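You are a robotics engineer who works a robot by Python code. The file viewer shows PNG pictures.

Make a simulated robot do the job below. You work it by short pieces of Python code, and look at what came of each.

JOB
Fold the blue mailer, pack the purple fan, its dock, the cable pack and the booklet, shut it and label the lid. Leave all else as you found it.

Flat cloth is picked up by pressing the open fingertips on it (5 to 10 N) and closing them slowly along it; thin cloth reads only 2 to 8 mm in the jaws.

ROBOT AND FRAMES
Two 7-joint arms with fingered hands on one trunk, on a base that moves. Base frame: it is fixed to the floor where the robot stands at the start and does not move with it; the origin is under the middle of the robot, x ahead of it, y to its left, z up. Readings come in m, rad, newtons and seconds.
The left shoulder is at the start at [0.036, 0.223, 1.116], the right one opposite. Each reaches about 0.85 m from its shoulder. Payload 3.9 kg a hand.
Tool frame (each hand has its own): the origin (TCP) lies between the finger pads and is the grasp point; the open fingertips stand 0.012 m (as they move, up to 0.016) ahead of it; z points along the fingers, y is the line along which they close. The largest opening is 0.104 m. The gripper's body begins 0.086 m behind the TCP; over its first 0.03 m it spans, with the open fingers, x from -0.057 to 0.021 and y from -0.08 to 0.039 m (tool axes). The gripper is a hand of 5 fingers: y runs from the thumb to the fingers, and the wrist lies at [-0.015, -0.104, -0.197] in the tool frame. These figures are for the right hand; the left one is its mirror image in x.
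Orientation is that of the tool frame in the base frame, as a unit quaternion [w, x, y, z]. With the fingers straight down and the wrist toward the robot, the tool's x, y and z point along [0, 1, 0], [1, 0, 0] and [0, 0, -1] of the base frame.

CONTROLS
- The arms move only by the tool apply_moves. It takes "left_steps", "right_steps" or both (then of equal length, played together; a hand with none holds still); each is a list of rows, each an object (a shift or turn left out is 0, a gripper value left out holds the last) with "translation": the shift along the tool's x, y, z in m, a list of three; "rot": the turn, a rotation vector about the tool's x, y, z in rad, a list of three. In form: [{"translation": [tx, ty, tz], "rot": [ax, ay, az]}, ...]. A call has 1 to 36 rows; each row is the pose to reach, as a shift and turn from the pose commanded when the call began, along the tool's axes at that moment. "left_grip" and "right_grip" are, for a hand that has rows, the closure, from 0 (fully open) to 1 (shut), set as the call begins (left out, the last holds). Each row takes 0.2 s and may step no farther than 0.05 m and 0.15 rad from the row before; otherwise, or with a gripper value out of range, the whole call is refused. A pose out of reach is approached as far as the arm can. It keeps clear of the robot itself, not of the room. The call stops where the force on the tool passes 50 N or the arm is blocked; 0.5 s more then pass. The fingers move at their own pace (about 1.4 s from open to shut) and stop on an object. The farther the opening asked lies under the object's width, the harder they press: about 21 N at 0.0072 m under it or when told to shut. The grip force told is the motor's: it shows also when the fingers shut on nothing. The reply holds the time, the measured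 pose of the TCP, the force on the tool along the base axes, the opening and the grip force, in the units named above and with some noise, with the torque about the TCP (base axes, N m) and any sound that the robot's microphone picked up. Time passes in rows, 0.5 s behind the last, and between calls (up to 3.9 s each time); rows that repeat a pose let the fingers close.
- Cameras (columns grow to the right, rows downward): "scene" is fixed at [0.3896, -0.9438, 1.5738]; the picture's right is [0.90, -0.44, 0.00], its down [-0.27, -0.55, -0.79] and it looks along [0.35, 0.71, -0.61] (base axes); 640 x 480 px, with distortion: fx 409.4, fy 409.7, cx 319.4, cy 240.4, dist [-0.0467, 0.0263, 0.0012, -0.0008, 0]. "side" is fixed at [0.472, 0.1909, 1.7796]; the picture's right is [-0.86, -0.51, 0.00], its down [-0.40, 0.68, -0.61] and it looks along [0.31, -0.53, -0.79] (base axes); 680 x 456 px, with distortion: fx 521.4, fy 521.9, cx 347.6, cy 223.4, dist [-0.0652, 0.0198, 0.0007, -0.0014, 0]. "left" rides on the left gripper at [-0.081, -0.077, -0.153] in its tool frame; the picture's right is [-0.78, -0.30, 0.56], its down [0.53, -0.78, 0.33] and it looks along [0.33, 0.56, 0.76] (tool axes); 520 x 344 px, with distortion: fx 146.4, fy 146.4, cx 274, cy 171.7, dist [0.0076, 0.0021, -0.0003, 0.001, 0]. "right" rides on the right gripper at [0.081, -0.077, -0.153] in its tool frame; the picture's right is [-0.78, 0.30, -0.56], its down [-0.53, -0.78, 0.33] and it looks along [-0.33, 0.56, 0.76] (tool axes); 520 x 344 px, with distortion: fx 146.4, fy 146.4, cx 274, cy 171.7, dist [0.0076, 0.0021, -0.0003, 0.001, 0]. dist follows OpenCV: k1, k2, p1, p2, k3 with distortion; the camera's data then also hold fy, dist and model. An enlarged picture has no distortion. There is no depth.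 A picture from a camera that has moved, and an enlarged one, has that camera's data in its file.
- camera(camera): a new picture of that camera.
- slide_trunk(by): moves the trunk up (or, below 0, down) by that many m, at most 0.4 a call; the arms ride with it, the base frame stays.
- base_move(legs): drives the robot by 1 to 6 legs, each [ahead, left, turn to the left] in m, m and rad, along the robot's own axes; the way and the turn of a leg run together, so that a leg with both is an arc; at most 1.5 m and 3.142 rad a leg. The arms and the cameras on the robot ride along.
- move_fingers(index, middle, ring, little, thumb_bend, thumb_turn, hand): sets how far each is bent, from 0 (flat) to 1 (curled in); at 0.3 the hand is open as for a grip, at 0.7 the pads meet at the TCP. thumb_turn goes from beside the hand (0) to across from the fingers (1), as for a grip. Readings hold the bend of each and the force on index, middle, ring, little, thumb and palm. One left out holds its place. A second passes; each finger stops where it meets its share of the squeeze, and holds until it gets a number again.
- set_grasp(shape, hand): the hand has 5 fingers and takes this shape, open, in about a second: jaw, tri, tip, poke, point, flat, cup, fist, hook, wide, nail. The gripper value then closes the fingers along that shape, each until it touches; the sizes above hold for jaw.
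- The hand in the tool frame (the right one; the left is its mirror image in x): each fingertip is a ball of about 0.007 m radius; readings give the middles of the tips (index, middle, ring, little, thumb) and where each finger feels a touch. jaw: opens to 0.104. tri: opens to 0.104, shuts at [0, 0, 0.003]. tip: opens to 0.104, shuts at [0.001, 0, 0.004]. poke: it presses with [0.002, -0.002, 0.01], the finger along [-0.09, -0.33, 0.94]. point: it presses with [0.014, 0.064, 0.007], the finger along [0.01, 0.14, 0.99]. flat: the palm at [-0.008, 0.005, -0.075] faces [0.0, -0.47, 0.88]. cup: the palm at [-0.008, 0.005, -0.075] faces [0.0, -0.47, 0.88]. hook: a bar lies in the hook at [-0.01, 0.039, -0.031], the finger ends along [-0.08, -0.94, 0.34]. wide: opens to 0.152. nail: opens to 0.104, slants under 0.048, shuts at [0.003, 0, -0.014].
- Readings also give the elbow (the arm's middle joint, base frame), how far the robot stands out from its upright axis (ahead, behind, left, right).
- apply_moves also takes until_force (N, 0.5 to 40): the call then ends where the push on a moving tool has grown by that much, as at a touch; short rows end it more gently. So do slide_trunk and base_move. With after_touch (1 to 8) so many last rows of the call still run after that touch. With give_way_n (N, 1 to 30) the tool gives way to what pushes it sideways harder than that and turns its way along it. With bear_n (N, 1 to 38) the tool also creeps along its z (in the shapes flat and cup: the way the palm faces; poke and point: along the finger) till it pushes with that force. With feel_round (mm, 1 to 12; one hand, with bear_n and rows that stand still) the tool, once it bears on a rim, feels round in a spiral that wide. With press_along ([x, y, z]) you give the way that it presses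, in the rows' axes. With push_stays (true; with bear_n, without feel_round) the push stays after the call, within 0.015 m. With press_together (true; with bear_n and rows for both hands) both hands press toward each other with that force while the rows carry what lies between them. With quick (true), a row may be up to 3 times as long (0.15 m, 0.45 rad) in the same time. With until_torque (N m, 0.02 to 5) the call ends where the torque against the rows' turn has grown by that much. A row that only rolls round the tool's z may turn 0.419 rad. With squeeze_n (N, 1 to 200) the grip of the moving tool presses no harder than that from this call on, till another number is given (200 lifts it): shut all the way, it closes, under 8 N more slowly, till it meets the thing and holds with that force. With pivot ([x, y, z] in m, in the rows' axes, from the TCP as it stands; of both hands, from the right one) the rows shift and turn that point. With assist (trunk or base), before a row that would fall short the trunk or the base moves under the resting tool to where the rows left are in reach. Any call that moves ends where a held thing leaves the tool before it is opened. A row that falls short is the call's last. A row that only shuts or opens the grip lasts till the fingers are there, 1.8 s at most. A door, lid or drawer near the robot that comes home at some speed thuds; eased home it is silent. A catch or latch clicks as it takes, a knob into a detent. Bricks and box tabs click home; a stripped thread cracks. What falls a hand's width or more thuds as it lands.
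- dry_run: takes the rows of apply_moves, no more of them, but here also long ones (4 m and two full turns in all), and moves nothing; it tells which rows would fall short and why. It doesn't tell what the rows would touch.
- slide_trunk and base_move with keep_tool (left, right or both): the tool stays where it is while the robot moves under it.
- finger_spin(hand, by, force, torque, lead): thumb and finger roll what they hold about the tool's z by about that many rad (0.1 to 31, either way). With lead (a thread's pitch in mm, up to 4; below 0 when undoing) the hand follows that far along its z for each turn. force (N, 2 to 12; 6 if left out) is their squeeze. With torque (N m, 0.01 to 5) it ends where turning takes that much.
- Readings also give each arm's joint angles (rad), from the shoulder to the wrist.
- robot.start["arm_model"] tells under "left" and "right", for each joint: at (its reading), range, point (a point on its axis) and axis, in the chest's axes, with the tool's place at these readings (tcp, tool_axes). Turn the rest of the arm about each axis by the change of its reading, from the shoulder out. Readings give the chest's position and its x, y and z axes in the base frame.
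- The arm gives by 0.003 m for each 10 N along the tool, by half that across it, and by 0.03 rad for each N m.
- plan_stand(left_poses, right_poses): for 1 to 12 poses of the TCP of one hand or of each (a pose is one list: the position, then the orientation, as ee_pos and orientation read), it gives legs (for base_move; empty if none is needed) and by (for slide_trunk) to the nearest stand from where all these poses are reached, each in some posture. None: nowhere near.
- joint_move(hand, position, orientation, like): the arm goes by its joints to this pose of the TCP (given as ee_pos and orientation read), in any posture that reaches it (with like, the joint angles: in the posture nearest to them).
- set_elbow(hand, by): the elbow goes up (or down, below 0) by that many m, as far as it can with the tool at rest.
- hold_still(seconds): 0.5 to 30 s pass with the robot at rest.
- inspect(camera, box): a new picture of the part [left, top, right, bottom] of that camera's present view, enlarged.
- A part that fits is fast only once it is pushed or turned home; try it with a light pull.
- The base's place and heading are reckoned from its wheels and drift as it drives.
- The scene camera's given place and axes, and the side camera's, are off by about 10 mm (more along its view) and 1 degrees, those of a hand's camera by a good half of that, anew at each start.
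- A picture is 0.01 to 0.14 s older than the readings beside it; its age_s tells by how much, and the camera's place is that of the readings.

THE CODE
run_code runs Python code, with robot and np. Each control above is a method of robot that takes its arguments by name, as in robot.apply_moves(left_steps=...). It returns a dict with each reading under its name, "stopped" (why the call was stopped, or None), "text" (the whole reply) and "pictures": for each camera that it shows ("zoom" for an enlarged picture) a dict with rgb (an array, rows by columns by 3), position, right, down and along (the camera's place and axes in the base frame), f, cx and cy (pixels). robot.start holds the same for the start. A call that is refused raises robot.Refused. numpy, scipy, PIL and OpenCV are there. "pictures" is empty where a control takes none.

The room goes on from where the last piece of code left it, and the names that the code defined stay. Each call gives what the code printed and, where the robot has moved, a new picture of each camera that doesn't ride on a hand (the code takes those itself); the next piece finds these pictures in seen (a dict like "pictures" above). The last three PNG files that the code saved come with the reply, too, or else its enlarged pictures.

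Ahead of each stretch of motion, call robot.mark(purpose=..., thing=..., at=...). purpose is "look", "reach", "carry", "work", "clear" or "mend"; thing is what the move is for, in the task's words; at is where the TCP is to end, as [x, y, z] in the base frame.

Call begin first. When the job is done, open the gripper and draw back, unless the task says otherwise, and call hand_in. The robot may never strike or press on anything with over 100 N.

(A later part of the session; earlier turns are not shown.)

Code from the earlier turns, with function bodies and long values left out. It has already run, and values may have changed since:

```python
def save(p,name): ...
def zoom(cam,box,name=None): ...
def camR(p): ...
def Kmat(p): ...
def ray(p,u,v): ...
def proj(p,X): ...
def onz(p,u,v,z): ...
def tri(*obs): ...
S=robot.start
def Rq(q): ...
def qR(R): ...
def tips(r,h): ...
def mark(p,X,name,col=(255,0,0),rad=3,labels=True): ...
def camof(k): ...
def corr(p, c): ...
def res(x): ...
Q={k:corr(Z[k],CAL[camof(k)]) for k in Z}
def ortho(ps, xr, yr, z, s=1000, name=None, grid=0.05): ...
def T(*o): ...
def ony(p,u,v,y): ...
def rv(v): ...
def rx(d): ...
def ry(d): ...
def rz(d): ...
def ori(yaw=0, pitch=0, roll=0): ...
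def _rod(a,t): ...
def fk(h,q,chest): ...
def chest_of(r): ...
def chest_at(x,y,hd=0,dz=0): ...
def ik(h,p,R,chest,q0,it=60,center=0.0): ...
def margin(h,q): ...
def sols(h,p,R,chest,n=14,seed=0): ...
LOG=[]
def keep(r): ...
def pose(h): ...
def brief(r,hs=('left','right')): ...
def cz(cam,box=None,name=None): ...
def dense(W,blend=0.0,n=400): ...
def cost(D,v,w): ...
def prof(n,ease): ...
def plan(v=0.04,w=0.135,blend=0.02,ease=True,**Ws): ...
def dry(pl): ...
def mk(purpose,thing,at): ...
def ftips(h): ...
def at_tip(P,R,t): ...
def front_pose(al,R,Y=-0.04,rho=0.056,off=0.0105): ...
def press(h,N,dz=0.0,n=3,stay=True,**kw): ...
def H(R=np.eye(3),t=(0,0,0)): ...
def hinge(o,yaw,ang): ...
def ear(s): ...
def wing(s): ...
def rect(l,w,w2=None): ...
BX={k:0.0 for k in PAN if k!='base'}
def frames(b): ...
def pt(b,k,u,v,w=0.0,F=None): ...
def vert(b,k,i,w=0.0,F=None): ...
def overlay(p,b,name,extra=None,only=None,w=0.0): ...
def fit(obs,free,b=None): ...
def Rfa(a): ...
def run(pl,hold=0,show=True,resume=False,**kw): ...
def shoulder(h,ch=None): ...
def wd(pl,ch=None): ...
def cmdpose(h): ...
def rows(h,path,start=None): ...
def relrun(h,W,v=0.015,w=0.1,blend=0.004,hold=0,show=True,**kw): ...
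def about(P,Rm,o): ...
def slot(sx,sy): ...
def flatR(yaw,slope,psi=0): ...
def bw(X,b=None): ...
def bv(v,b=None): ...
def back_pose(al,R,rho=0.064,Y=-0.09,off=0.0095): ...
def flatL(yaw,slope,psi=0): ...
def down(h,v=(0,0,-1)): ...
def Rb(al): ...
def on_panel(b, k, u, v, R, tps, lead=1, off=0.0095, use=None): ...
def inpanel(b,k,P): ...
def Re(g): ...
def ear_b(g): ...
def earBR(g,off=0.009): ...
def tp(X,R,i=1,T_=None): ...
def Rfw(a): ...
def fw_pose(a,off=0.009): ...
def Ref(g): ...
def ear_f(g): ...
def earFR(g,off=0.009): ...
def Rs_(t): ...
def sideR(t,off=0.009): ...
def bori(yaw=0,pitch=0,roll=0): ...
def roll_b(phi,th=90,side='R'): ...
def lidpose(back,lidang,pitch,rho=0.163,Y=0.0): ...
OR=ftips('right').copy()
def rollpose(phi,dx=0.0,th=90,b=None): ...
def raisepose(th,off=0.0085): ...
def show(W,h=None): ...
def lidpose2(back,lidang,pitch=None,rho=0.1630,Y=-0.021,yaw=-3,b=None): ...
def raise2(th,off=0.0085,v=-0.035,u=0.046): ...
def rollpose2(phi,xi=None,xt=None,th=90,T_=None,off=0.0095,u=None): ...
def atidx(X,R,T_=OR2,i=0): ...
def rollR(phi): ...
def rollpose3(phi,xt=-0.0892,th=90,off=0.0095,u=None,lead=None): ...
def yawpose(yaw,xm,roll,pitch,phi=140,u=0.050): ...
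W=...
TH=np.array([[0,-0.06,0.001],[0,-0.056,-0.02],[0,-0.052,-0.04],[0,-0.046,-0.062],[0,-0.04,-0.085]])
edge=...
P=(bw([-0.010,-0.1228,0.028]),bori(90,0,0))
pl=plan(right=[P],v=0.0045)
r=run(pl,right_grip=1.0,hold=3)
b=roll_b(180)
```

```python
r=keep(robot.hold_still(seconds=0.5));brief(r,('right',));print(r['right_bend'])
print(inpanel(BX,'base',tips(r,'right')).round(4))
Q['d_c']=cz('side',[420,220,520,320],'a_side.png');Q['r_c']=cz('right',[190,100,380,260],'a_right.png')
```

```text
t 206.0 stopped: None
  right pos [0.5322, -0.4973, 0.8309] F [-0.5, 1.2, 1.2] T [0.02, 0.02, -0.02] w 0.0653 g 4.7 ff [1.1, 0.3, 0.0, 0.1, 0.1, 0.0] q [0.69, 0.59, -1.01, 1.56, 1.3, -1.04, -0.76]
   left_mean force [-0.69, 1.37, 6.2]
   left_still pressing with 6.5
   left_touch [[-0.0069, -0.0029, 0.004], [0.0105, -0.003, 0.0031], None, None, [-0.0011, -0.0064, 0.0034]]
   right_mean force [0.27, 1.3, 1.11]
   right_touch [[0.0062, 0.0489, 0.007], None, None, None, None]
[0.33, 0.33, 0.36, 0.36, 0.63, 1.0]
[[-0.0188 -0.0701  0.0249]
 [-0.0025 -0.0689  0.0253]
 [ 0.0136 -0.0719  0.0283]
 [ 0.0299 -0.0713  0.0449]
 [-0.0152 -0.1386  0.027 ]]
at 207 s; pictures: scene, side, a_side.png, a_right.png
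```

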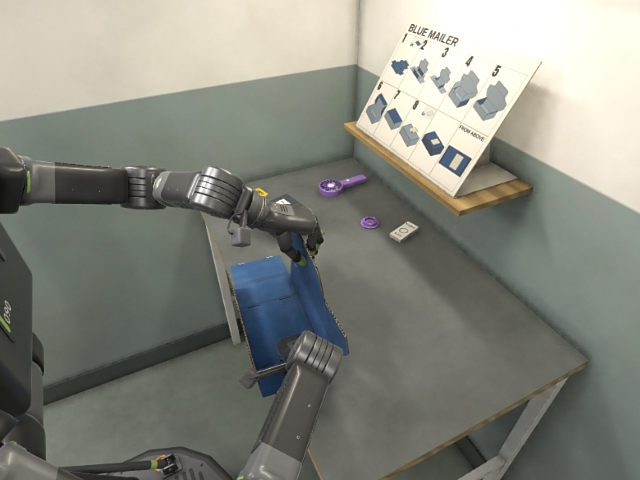

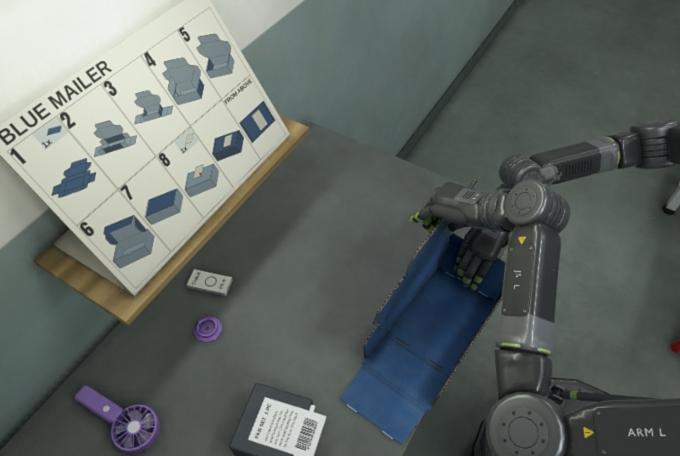

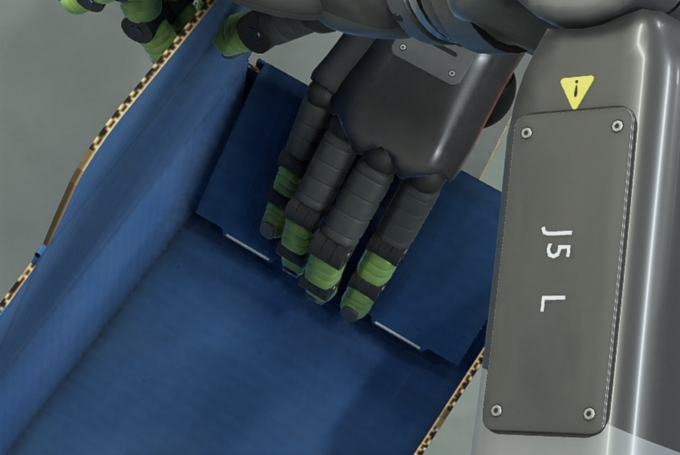

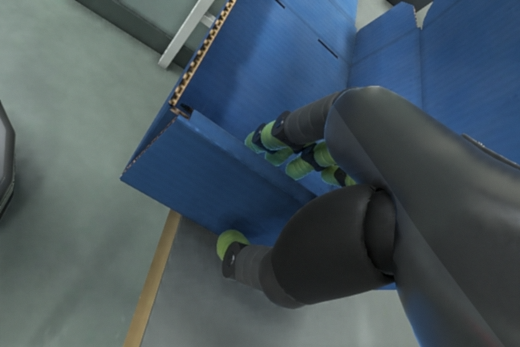

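```python
r=keep(robot.move_fingers(hand='right',index=0.72,middle=0.72,ring=0.72,little=0.6));brief(r,('right',));print(r['right_bend'])
print(inpanel(BX,'base',tips(r,'right')).round(4))
Q['d_c']=cz('side',[420,220,520,320],'a_side.png');Q['r_c']=cz('right',[190,100,380,260],'a_right.png');Q['l_c']=cz('left',[300,160,520,344],'a_left.png')
```

```text
t 210.7 stopped: None
  right pos [0.5331, -0.497, 0.8298] F [1.3, 3.8, 0.2] T [0.02, -0.01, 0.09] w 0.0551 g 2.3 ff [0.1, 2.4, 2.8, 0.0, 0.0, 0.1] q [0.69, 0.59, -1.01, 1.56, 1.3, -1.04, -0.76]
   left_mean force [-0.18, 0.82, 6.5]
   left_still pressing with 6.5
   left_touch [[-0.0068, -0.002, 0.0042], [0.0101, -0.0028, 0.0027], None, None, [-0.0017, -0.0062, 0.0034]]
   right_mean force [0.21, 2.47, 0.36]
   right_touch [None, [-0.0123, 0.0221, 0.0074], [-0.0319, 0.0207, 0.0008], None, None]
[0.32, 0.53, 0.56, 0.53, 0.63, 1.0]
[[-0.0189 -0.0678  0.0235]
 [-0.0007 -0.0948  0.0218]
 [ 0.0191 -0.0981  0.0283]
 [ 0.0321 -0.0926  0.0377]
 [-0.0143 -0.1382  0.0259]]
at 211 s; pictures: scene, side, a_side.png, a_right.png, a_left.png
```

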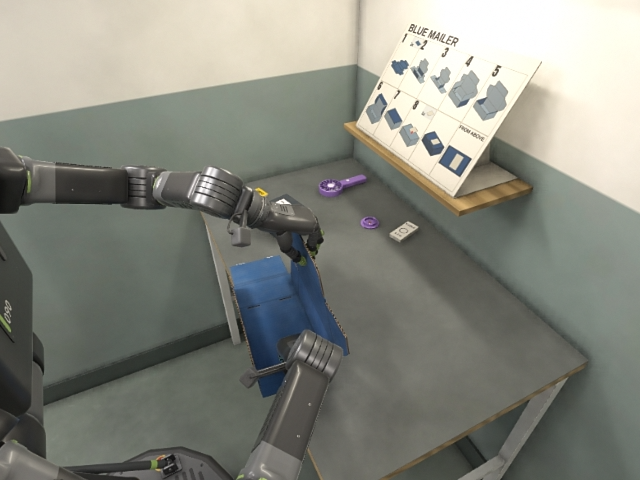

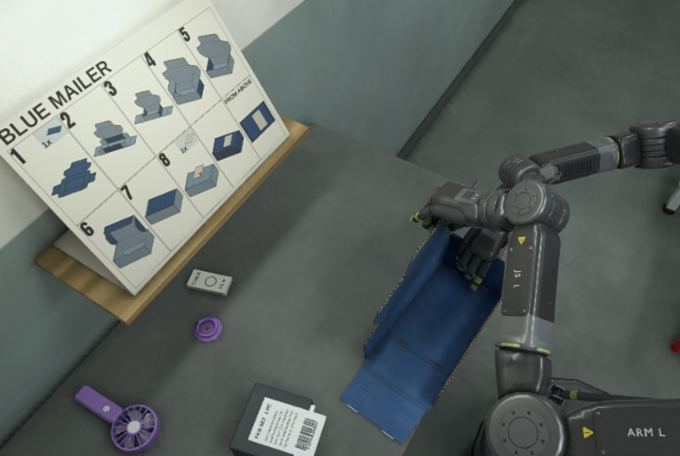

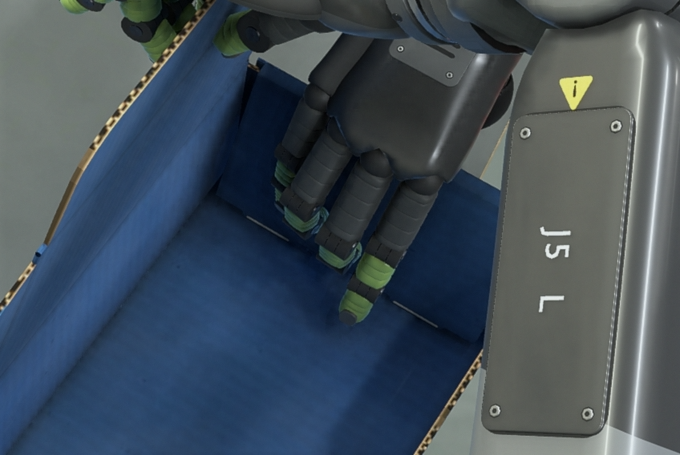

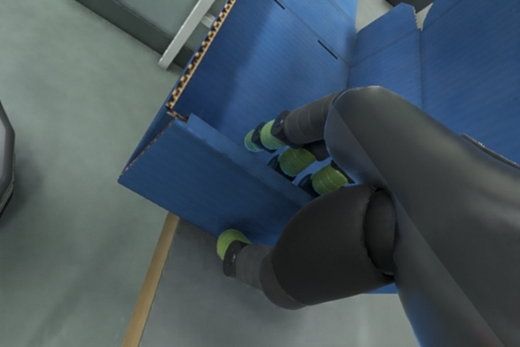

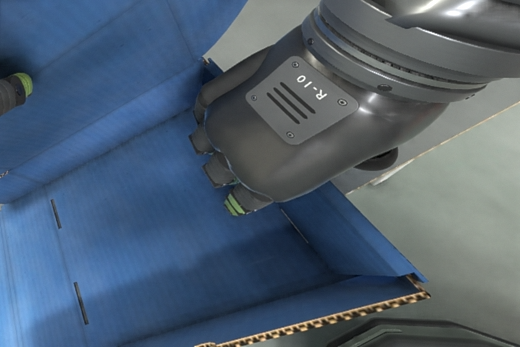

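```python
P=(bw([-0.013,-0.1205,0.028]),bori(90,0,0))
pl=plan(right=[P],v=0.002)
r=run(pl,right_grip=1.0,hold=6);print(r['right_bend'])
print(inpanel(BX,'base',tips(r,'right')).round(4))
Q['d_c']=cz('side',[420,220,520,320],'a_side.png');Q['r_c']=cz('right',[190,100,380,260],'a_right.png');Q['l_c']=cz('left',[300,160,520,344],'a_left.png')
```

```text
t 212.7 stopped: None
  left pos [0.6185, -0.3992, 1.0392] F [0.9, 2.4, 5.4] T [0.03, 0.0, -0.07] w 0.0 g 21.3 ff [14.2, 8.8, 0.0, 0.1, 22.2, 0.1] q [1.02, 0.36, -1.09, 1.86, 0.38, -1.47, 0.94]
  right pos [0.5335, -0.4952, 0.8301] F [-0.3, -3.4, -0.5] T [0.08, -0.04, 0.08] w 0.0437 g 21.2 ff [0.1, 8.8, 0.0, 0.0, 11.8, 0.0] q [0.69, 0.58, -1.01, 1.55, 1.3, -1.04, -0.77]
   left_mean force [0.05, 0.79, 5.79]
   left_still pressing with 6.5
   left_touch [[-0.0068, -0.0023, 0.0042], [0.0112, -0.0032, 0.0035], None, None, [-0.0007, -0.0061, 0.0028]]
   right_mean force [-0.69, -2.01, 0.05]
   right_touch [None, [-0.0108, 0.0195, 0.0046], None, None, [0.0009, -0.0071, 0.0019]]
   right joints allow a turn about the tool's z of [2.618, -1.92]
  err right [ 0.4 -0.8  0.3] mm [ 0.1 -0.   0.4] deg
[0.45, 0.57, 0.51, 0.51, 0.62, 1.0]
[[-0.0171 -0.0842  0.0219]
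 [-0.0013 -0.0979  0.0249]
 [ 0.0148 -0.0892  0.0284]
 [ 0.0301 -0.0867  0.0404]
 [-0.0135 -0.1334  0.0272]]
at 213 s; pictures: scene, side, a_side.png, a_right.png, a_left.png
```

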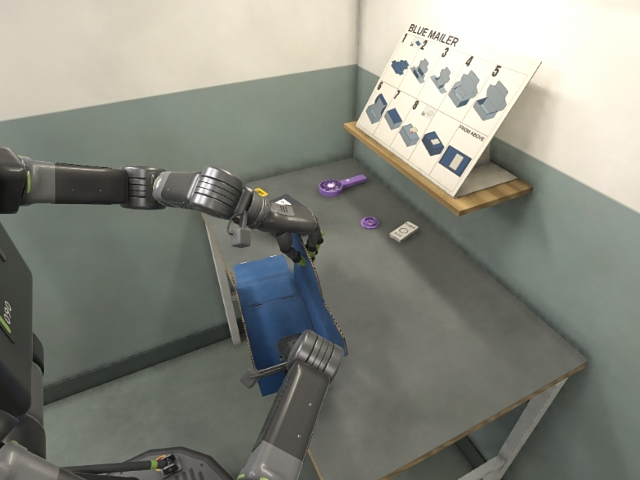

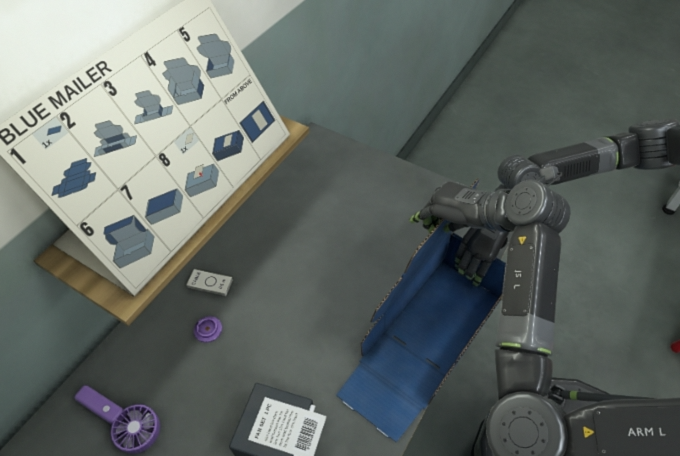

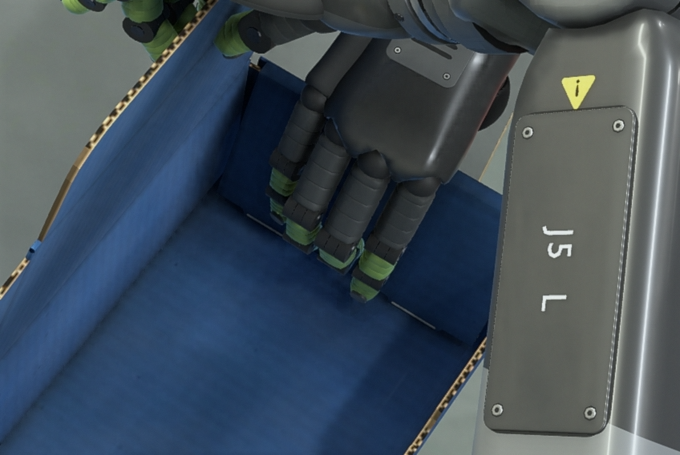

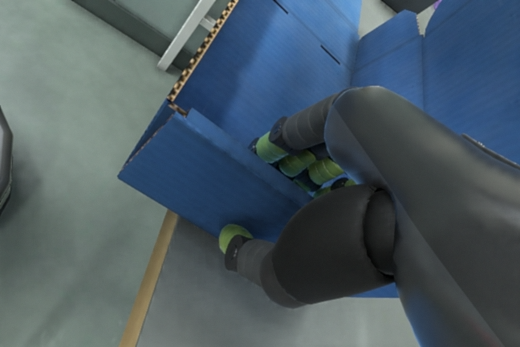

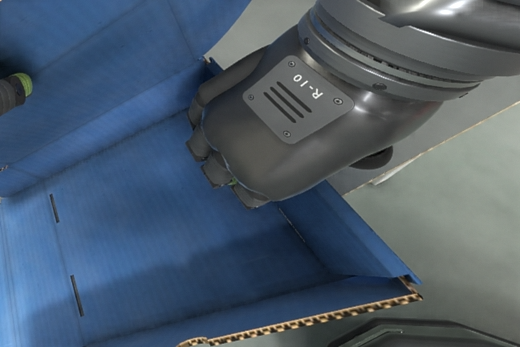

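```python
r=keep(robot.hold_still(seconds=1.0));brief(r,('right',));print(r['right_bend'])
print(inpanel(BX,'base',tips(r,'right')).round(4))
Q['d_c']=cz('side',[420,220,520,320],'a_side.png');Q['r_c']=cz('right',[200,130,300,220],'a_right.png');Q['l_c']=cz('left',[400,250,520,344],'a_left.png')
```

```text
t 213.7 stopped: None
  right pos [0.5334, -0.495, 0.8302] F [-0.9, -2.8, -0.1] T [0.1, -0.04, 0.11] w 0.0434 g 21.0 ff [0.1, 9.6, 0.1, 0.1, 12.1, 0.0] q [0.69, 0.58, -1.01, 1.55, 1.3, -1.04, -0.77]
   left_mean force [0.3, 1.31, 5.64]
   left_still pressing with 6.5
   left_touch [[-0.0074, -0.002, 0.0045], [0.0123, -0.0033, 0.0024], None, None, [-0.0009, -0.0063, 0.0023]]
   right_mean force [-0.69, -3.14, -0.28]
   right_touch [None, [-0.0103, 0.0204, 0.0049], None, None, [0.0008, -0.007, 0.0011]]
[0.45, 0.57, 0.51, 0.51, 0.62, 1.0]
[[-0.0171 -0.084   0.022 ]
 [-0.0013 -0.0977  0.025 ]
 [ 0.0147 -0.089   0.0285]
 [ 0.0306 -0.0869  0.0408]
 [-0.0137 -0.1332  0.0273]]
at 214 s; pictures: scene, side, a_side.png, a_right.png, a_left.png
```

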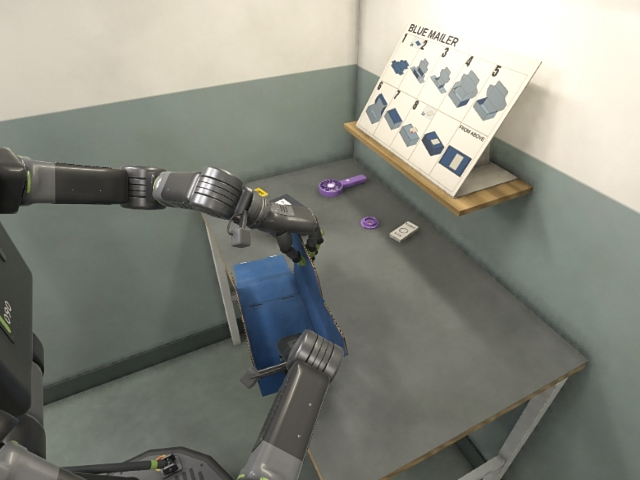

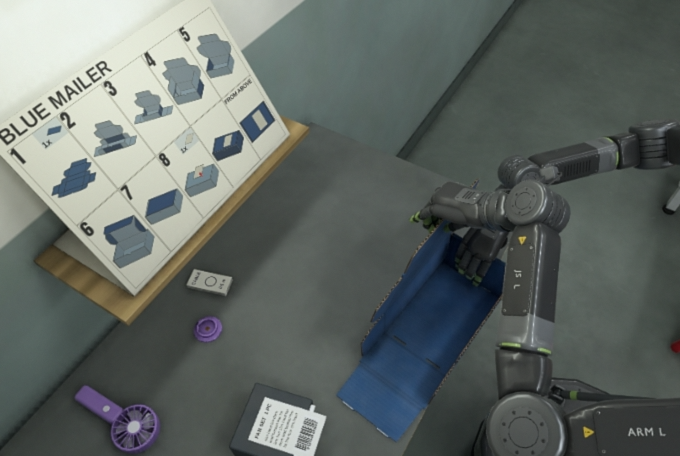

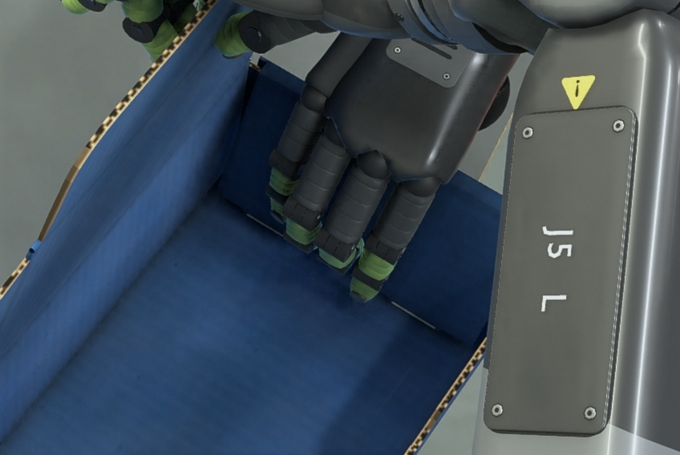

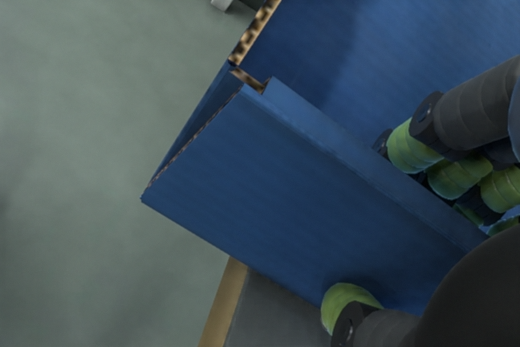

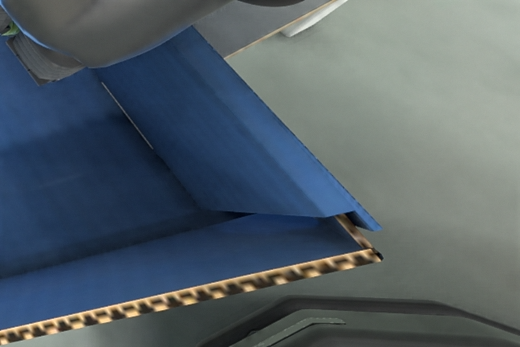

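```python
r=keep(robot.move_fingers(hand='right',index=0.8,middle=0.8,ring=0.8,thumb_bend=0.8));brief(r,('right',));print(r['right_bend'])
print(inpanel(BX,'base',tips(r,'right')).round(4))
Q['d_c']=cz('side',[420,220,520,320],'a_side.png');Q['l_c']=cz('left',[400,250,520,344],'a_left.png')
```

```text
t 214.8 stopped: None
  right pos [0.5347, -0.4917, 0.8318] F [-1.6, 2.8, 4.7] T [-0.04, 0.02, 0.1] w 0.0215 g 12.7 ff [5.8, 2.3, 5.3, 0.0, 11.5, 0.0] q [0.7, 0.58, -1.01, 1.55, 1.3, -1.04, -0.76]
   left_mean force [-0.04, 1.53, 5.6]
   left_still pressing with 6.5
   left_touch [[-0.0071, -0.0013, 0.0036], [0.0107, -0.0034, 0.0025], None, None, [-0.0004, -0.0057, 0.0027]]
   right_mean force [-0.99, -0.83, 2.79]
   right_touch [[0.0089, 0.0155, 0.0071], [-0.0123, 0.0155, 0.0098], [-0.0306, 0.0125, -0.0012], None, [-0.0007, -0.0103, 0.0051]]
[0.58, 0.57, 0.64, 0.51, 0.69, 1.0]
[[-0.0213 -0.0978  0.0232]
 [-0.0004 -0.0965  0.0232]
 [ 0.0181 -0.1004  0.0329]
 [ 0.0318 -0.0839  0.0428]
 [-0.0115 -0.1332  0.0251]]
at 215 s; pictures: scene, side, a_side.png, a_left.png
```

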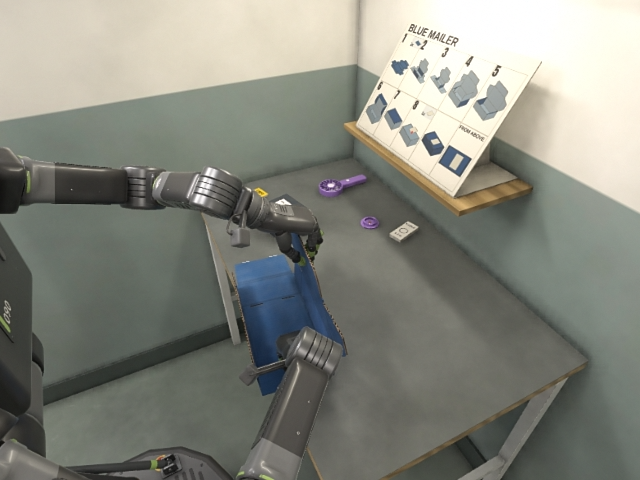

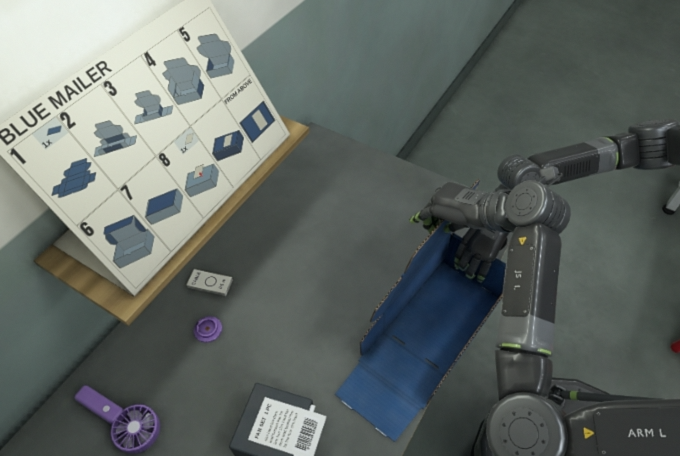

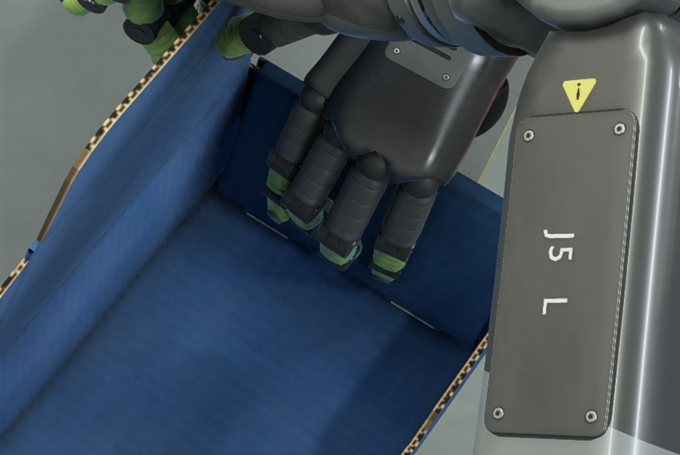

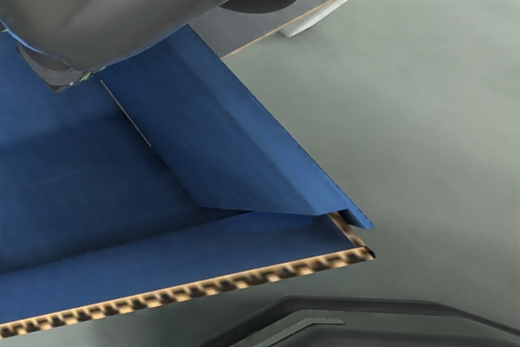

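```python
pR,RR=pose('right')
pl={'right':[(pR+[0,0,0.001],RR)]*5}
r=run(pl,right_grip=1.0);print(r['right_bend'])
print(inpanel(BX,'base',tips(r,'right')).round(4))
Q['d_c']=cz('side',[420,220,520,320],'a_side.png');Q['l_c']=cz('left',[400,250,520,344],'a_left.png')
```

```text
t 216.3 stopped: None
  left pos [0.6193, -0.3988, 1.0373] F [0.3, 1.9, 6.6] T [0.01, 0.03, -0.1] w 0.0 g 20.9 ff [12.9, 9.2, 0.6, 0.0, 22.1, 0.1] q [1.02, 0.36, -1.09, 1.86, 0.38, -1.47, 0.94]
  right pos [0.5346, -0.4951, 0.8308] F [1.2, -1.8, -1.4] T [-0.02, 0.04, 0.01] w 0.0036 g 20.9 ff [11.9, 4.8, 0.1, 1.1, 20.2, 0.0] q [0.69, 0.58, -1.01, 1.56, 1.3, -1.04, -0.76]
   left_mean force [-0.18, 1.99, 5.75]
   left_still pressing with 6.5
   left_touch [[-0.0061, -0.0019, 0.0043], [0.0103, -0.0025, 0.003], [0.0268, -0.0012, -0.0014], None, [-0.0012, -0.0059, 0.0036]]
   right_mean force [-0.44, -2.25, -0.92]
   right_touch [[0.007, 0.0087, 0.0041], [-0.0097, 0.0069, 0.0049], None, [-0.0427, 0.0042, -0.0126], [-0.0002, -0.0006, 0.0036]]
   right joints allow a turn about the tool's z of [2.618, -1.92]
  err right [-0.1 -3.4 -2. ] mm [-0.2  0.1 -0.2] deg
[0.65, 0.66, 0.66, 0.7, 0.7, 1.0]
[[-0.0185 -0.1083  0.0248]
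 [ 0.0002 -0.109   0.0247]
 [ 0.0161 -0.1076  0.03  ]
 [ 0.0314 -0.1114  0.0417]
 [-0.0132 -0.1266  0.026 ]]
at 216 s; pictures: scene, side, a_side.png, a_left.png
```

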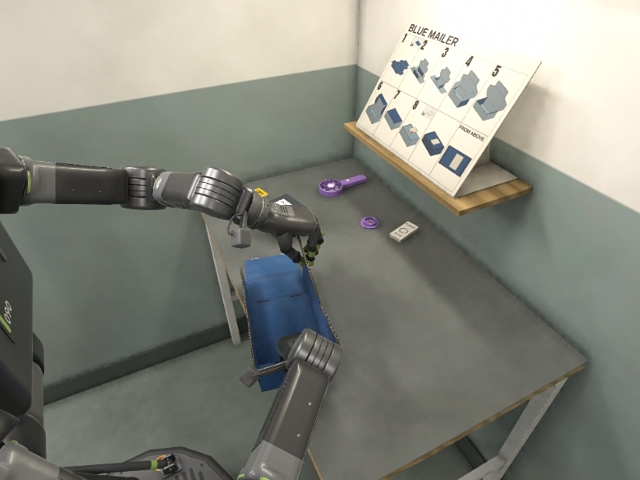

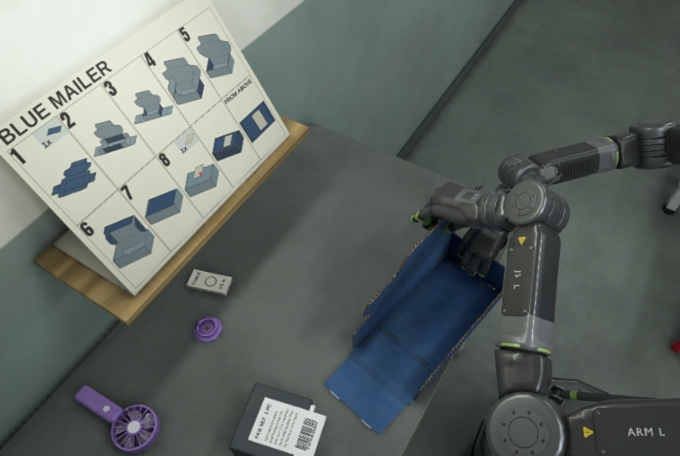

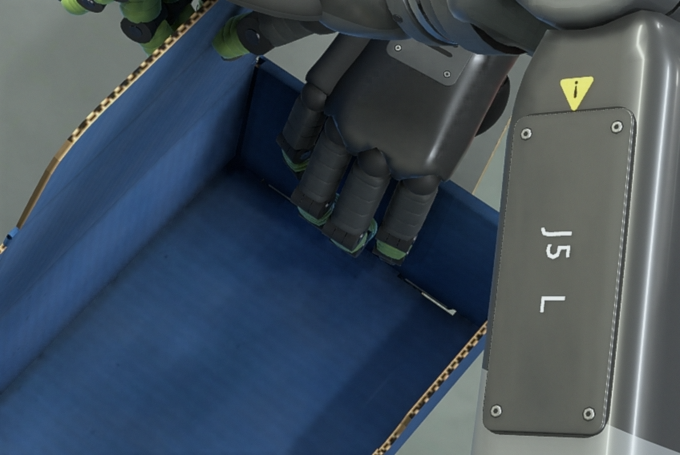

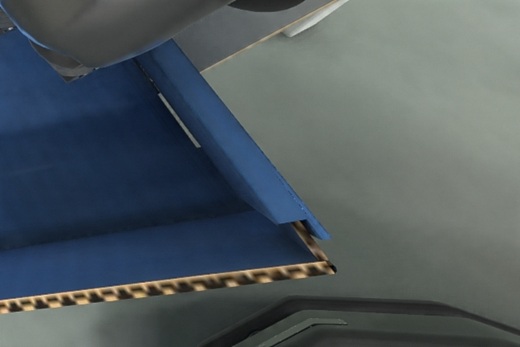

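```python
print([l for l in r['text'].split('\n') if 'sound' in l or 'click' in l or 'heard' in l], [k for k in r if k not in S])
Q['s_c']=cz('scene',[200,235,380,400],'a_scene.png');Q['d_c']=cz('side',[300,190,560,450],'a_side.png');Q['r_c']=cz('right',[200,110,310,220],'a_right.png')
```

```text
[] ['left_mean force', 'left_still pressing with', 'left_touch', 'right_mean force', 'right_touch', "right joints allow a turn about the tool's z of"]
at 216 s; pictures: a_scene.png, a_side.png, a_right.png
```

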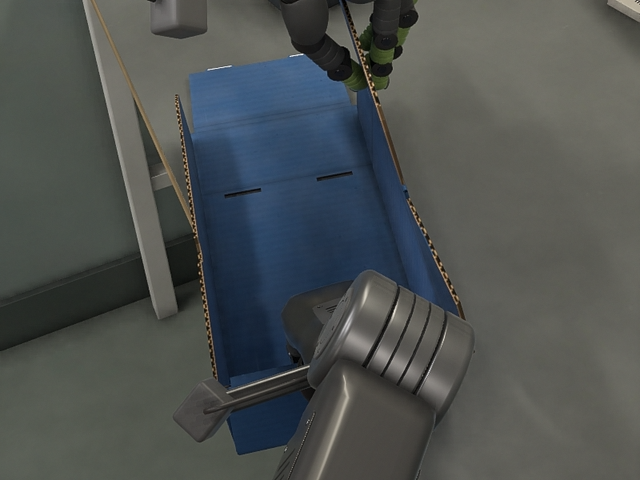

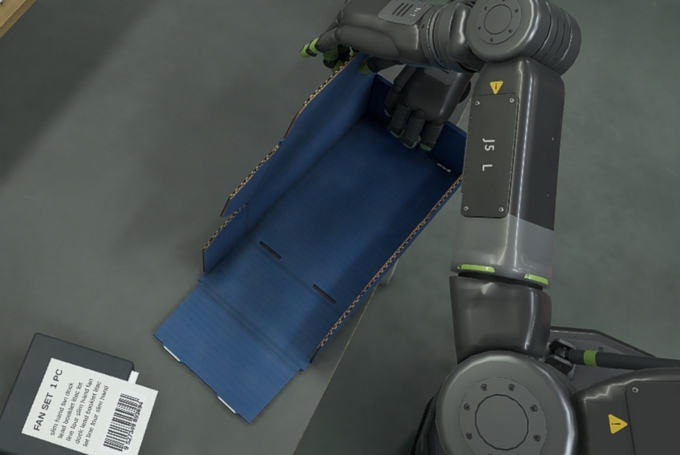

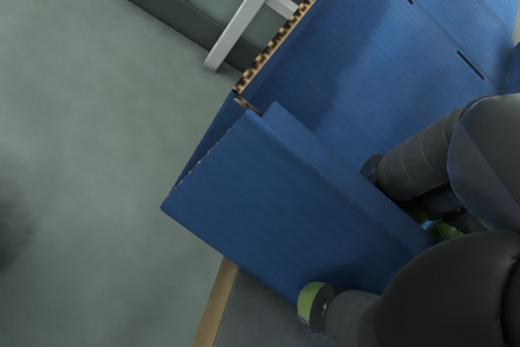

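```python
obs=[('d_c','iL',2,153,335),('d_c','iL',1,250,422),('s_c','iL',1,189,74),
('d_c','base',slot(1,1),270.5,250),('d_c','base',slot(-1,1),325,294.5),
('s_c','base',slot(1,1),334.5,176),('s_c','base',slot(-1,1),242.5,193),('s_c','base',3,238,453),
('s_c','lid',2,406,192),('d_c','wL',5,223,211),('d_c','lid',1,281,141),('d_c','eBL',3,205,270),('s_c','front',1,215,377)]
b=fit(obs,['x','y','yaw','front','back','lid'],dict(roll_b(180),yaw=-12))
b2=fit(obs,['x','y','z','tx','ty','yaw','front','back','lid'],b)
print(inpanel(b,'base',tips(r,'right')).round(4))
Q['l_c']=cz('left',[420,255,480,315],'a_left.png');Q['d_e']=cz('side',[455,262,505,296],'a_side.png');Q['r_e']=cz('right',[235,120,285,160],'a_right.png')
```

```text
{'x': 0.5746, 'y': -0.3686, 'yaw': -12.1, 'front': 85.3, 'back': 104.4, 'lid': -11.1} res mm [-2.   2.4 -2.9  5.  -0.4 -0.4 -3.   3.1 -3.4  2.3 -0.1 -1.2  0.5 -1.2  0.4 -2.5 -0.4 -1.8  7.5 -7.6 -3.2  3.   8.4 -7.6  1.7  6.3]
{'x': 0.5741, 'y': -0.3709, 'z': 0.8028, 'tx': -0.8, 'ty': 3.5, 'yaw': -12.2, 'front': 81.6, 'back': 105.2, 'lid': -7.4} res mm [-0.   3.4 -1.7  2.5  0.1  0.  -1.7  2.8 -1.9 -0.2  0.5  2.7  0.9 -0.9 -0.1 -4.9  0.1 -1.6  5.9 -5.5 -4.8  5.6  7.5 -7.9  0.7  2.6]
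[[-0.0209 -0.12    0.0248]
 [-0.0023 -0.1189  0.0247]
 [ 0.0135 -0.116   0.03  ]
 [ 0.0291 -0.1183  0.0417]
 [-0.0138 -0.1378  0.026 ]]
at 216 s; pictures: a_left.png, a_side.png, a_right.png
```

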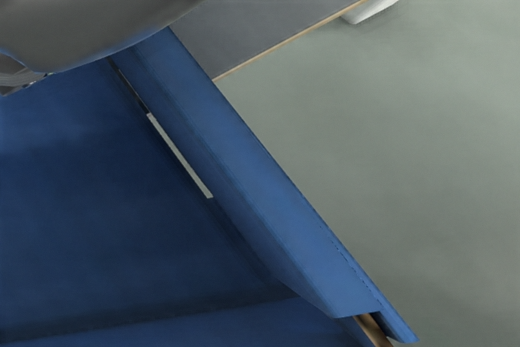

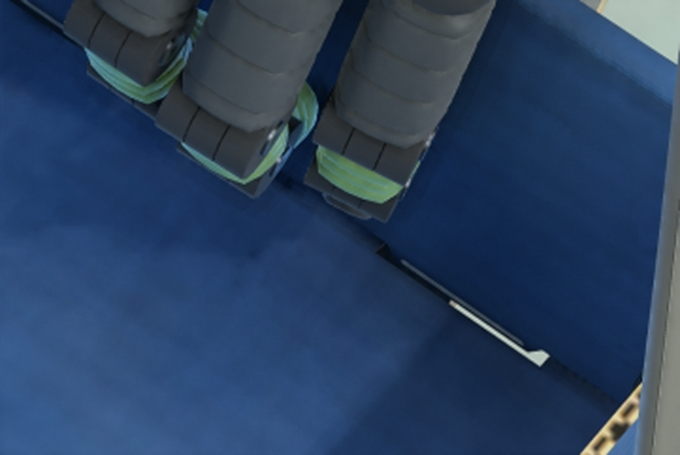

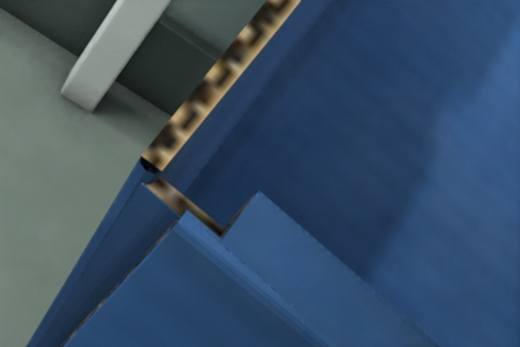

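```python
mk('work','blue mailer',pose('right')[0]-[0,0,0.005])
r=press('right',14,n=5,stay=False,press_along=down('right'))
print([l for l in r['text'].split('\n') if 'sound' in l or 'click' in l or 'heard' in l])
print(inpanel(b,'base',tips(r,'right')).round(4))
Q['l_c']=cz('left',[420,255,480,315],'a_left.png');Q['d_e']=cz('side',[455,262,505,296],'a_side.png');Q['r_e']=cz('right',[235,120,285,160],'a_right.png')
```

```text
t 217.9 stopped: None
  right pos [0.5355, -0.4947, 0.829] F [-1.7, -5.3, 13.7] T [0.03, 0.02, 0.03] w 0.0043 g 20.9 ff [11.3, 5.6, 0.4, 1.4, 24.0, 0.0] q [0.69, 0.58, -1.0, 1.55, 1.3, -1.03, -0.78]
   left_mean force [0.04, 2.46, 6.25]
   left_still pressing with 6.5
   left_touch [[-0.0051, -0.0033, 0.0028], [0.0112, -0.0032, 0.0032], [0.0276, -0.0026, -0.0024], None, [-0.0001, -0.0063, 0.0024]]
   right_mean force [-0.87, -5.45, 11.73]
   right_touch [[0.007, 0.0094, 0.0042], [-0.0095, 0.0072, 0.0024], [-0.027, 0.0048, -0.0015], [-0.042, 0.0036, -0.0134], [-0.0002, -0.0018, 0.0027]]
   right joints allow a turn about the tool's z of [2.618, -1.92]
[]
[[-0.02   -0.1194  0.023 ]
 [-0.0014 -0.1184  0.0231]
 [ 0.0139 -0.117   0.0284]
 [ 0.0299 -0.1179  0.0402]
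 [-0.013  -0.1372  0.0242]]
at 218 s; pictures: scene, side, a_left.png, a_side.png, a_right.png
```

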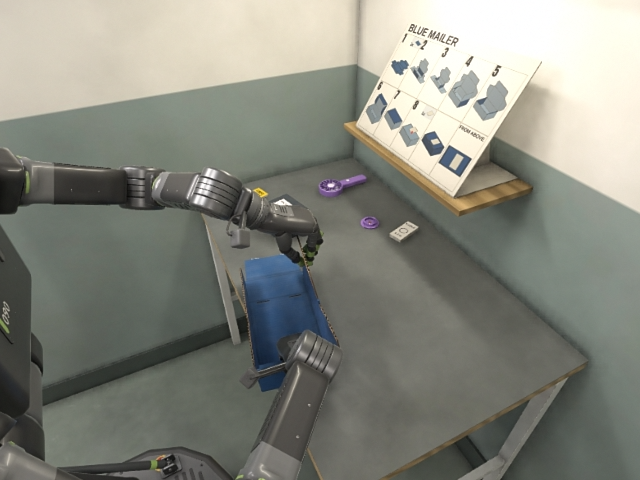

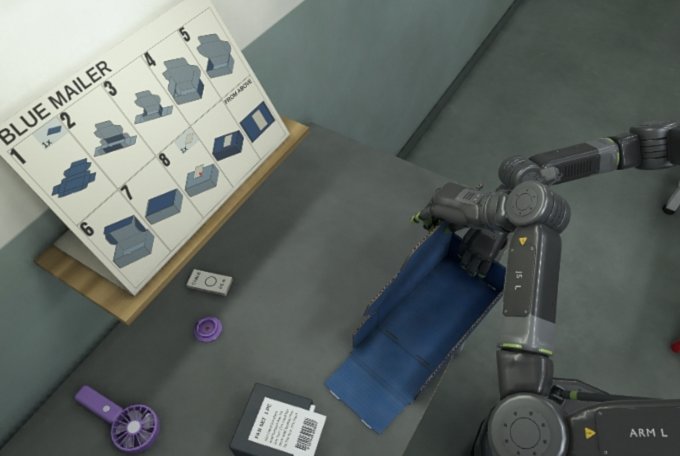

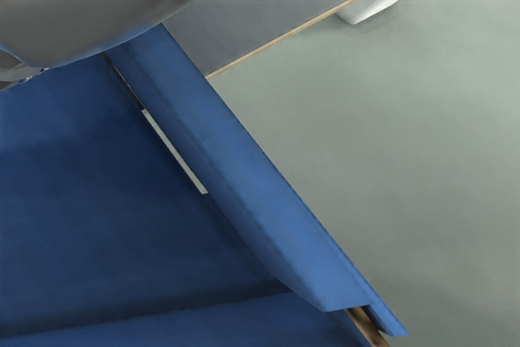

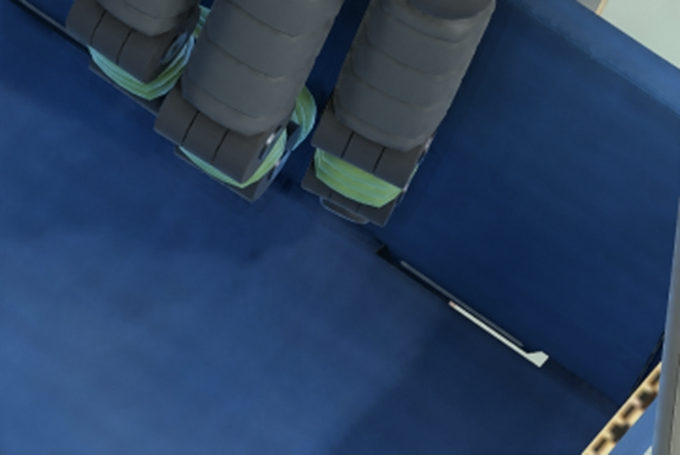

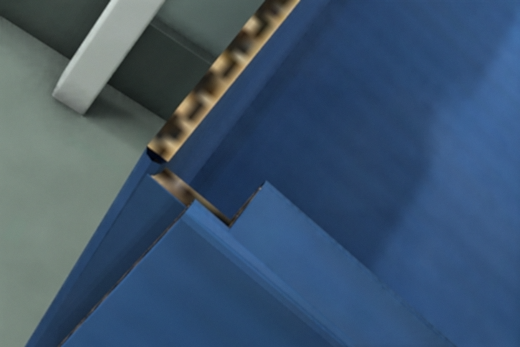

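```python
Q['s_c']=cz('scene',[200,235,380,400],'a_scene.png');Q['d_c']=cz('side',[330,230,530,410],'a_side.png');Q['r_c']=cz('right',[190,50,370,220],'a_right.png')
Q['l_c']=cz('left',[280,130,520,344])
```

```text
at 218 s; pictures: a_scene.png, a_side.png, a_right.png
```

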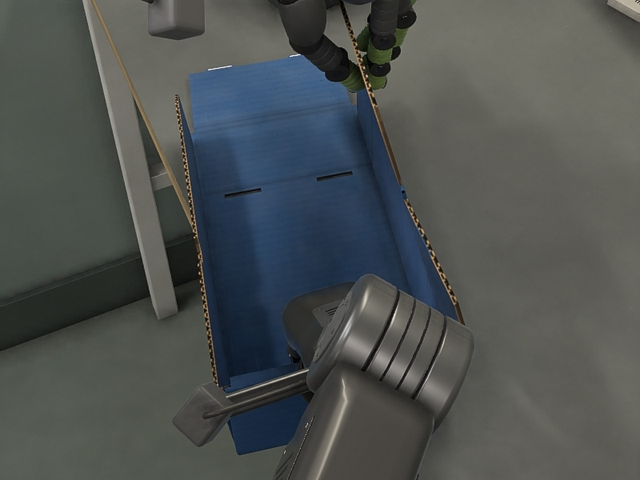

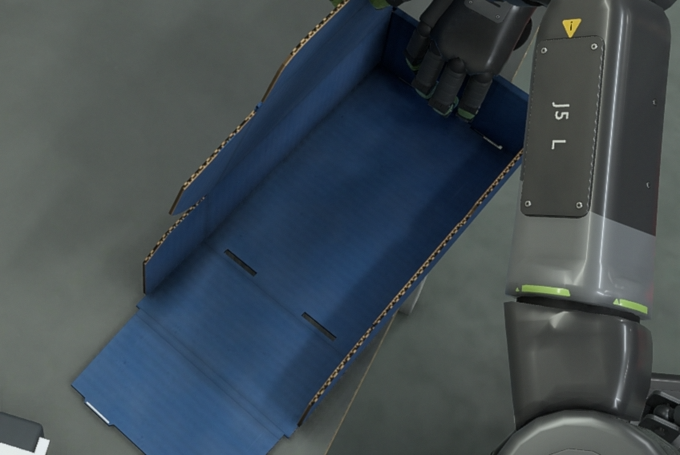

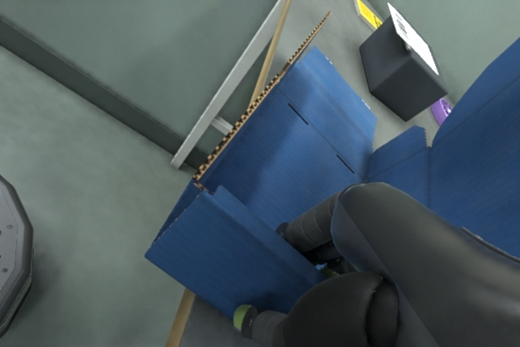

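```python
obs=[('d_c','iL',2,71,385),('s_c','iL',1,189,74),
('d_c','base',slot(1,1),240.5,263),('d_c','base',slot(-1,1),319,326),
('s_c','base',slot(1,1),334.5,176),('s_c','base',slot(-1,1),242.5,193),('s_c','base',3,238,453),
('s_c','lid',2,404,195),('d_c','wL',5,183,187),('d_c','wL',4,171,213),('d_c','lid',1,258,106),('d_c','eBL',3,144,263),('d_c','eBL',2,144,293),('s_c','front',1,218,386),
('s_c','eFL',3,177,96),('d_c','eFL',3,300,422),('d_c','base',slot(-1,-1),485,138)]
b=fit(obs,['x','y','yaw','front','back','lid'],dict(roll_b(180),yaw=-12))
b2=fit(obs,['x','y','z','tx','ty','yaw','front','back','lid','eBL','eFL'],b)
print(inpanel(b,'base',tips(r,'right')).round(4))
overlay(Q['s_c'],b,'a_scene.png',extra=np.r_[tips(r,'right')]);overlay(Q['d_c'],b,'a_side.png',extra=np.r_[tips(r,'right')]);overlay(Q['r_c'],b,'a_right.png',extra=tips(r,'right'))
```

```text
{'x': 0.5735, 'y': -0.3704, 'yaw': -12.4, 'front': 84.5, 'back': 88.8, 'lid': 13.1} res mm [ -1.3   0.4   0.6   0.4  -1.    0.8  -1.3   1.7   0.2   0.3   0.7   0.1  -0.9  -0.7  -1.2  -1.2  -1.3   1.5  -2.4   1.7  -1.9   1.2  -0.5   1.8   0.1   1.6
  -2.8   1.9   0.8  -0.4   6.4 -12.    0.8   0.2]
{'x': 0.5733, 'y': -0.3695, 'z': 0.8017, 'tx': 0.2, 'ty': -1.8, 'yaw': -12.5, 'front': 88.5, 'back': 88.0, 'lid': 11.8, 'eBL': -0.6, 'eFL': -2.9} res mm [-2.  -0.3  0.8  0.8 -1.3  0.8 -1.8  2.8 -0.2 -1.3  0.5  0.1 -1.3  0.3 -2.2 -2.4 -0.7  0.4 -1.7  1.  -1.2 -0.  -0.5  1.  -0.8  0.4 -0.1  2.4 -0.5  0.8  7.
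 -9.7  0.3  2. ]
[[-0.0186 -0.1175  0.023 ]
 [ 0.     -0.1164  0.0231]
 [ 0.0153 -0.115   0.0284]
 [ 0.0313 -0.1158  0.0402]
 [-0.0115 -0.1353  0.0242]]
at 218 s; pictures: a_scene.png, a_side.png, a_right.png
```

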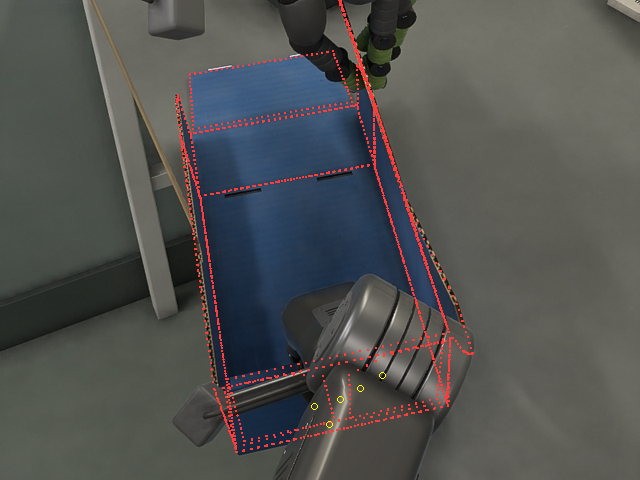

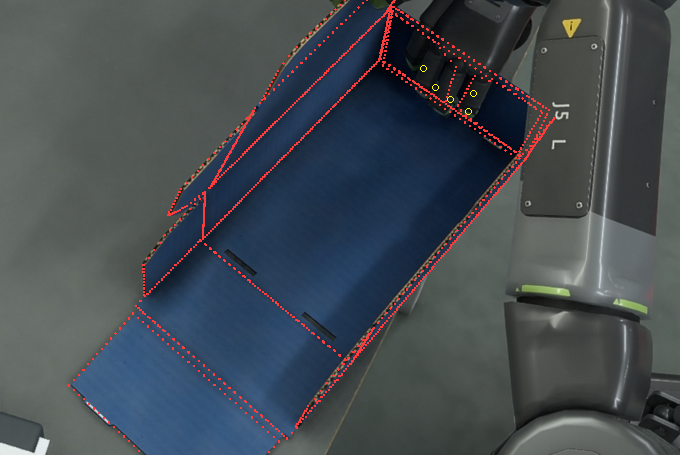

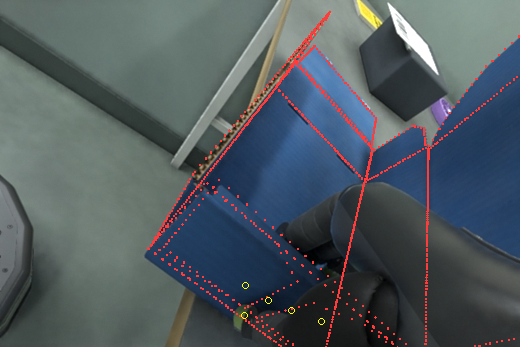

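```python
BX.update(b);BX.update(sR=90,iR=90)
print(type(LOG),len(LOG)); 
for e in LOG[-12:]:
    t_=e['text'] if isinstance(e,dict) else str(e)
    print([l for l in t_.split('\n') if any(k in l.lower() for k in('sound','click','heard','micro'))])
Q['l_e']=cz('left',[450,285,490,320],'a_left.png');Q['r_e']=cz('right',[240,125,275,155],'a_right.png');Q['d_e']=cz('side',[470,278,500,298],'a_side.png')
for k in('l_e','r_e','d_e'): print(k,inpanel(BX,'base',Q[k]['position']).round(3),Q[k]['f'])
```

```text
<class 'list'> 78
Traceback (most recent call last):
  File "code123", line 4, in <module>
    t_=e['text'] if isinstance(e,dict) else str(e)
       ~^^^^^^^^
KeyError: 'text'
at 218 s; pictures: none, as the robot has not moved
```

```python
print(set(k for e in LOG for k in e if k not in S))
Q['l_e']=cz('left',[450,285,490,320],'a_left.png');Q['r_e']=cz('right',[240,125,275,155],'a_right.png');Q['d_e']=cz('side',[470,278,500,298],'a_side.png')
for k in('l_e','r_e','d_e'): print(k,inpanel(BX,'base',Q[k]['position']).round(3),Q[k]['f'])
```

```text
{'left_still pressing with', 'stopped in row 3 (left hand)', 'stopped in row 4 (left hand)', 'stopped in row 9 (left hand)', 'right_mean force', 'stopped in row 2 (right hand)', "left joints allow a turn about the tool's z of", 'left_mean force', 'left_touch', 'right_touch', "right joints allow a turn about the tool's z of"}
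l_e [[-0.055 -0.106  0.36 ]] 1471.2
r_e [[-0.083 -0.212  0.173]] 1694.4
d_e [[-0.221  0.526  0.984]] 7846.7
at 218 s; pictures: a_left.png, a_right.png, a_side.png
```

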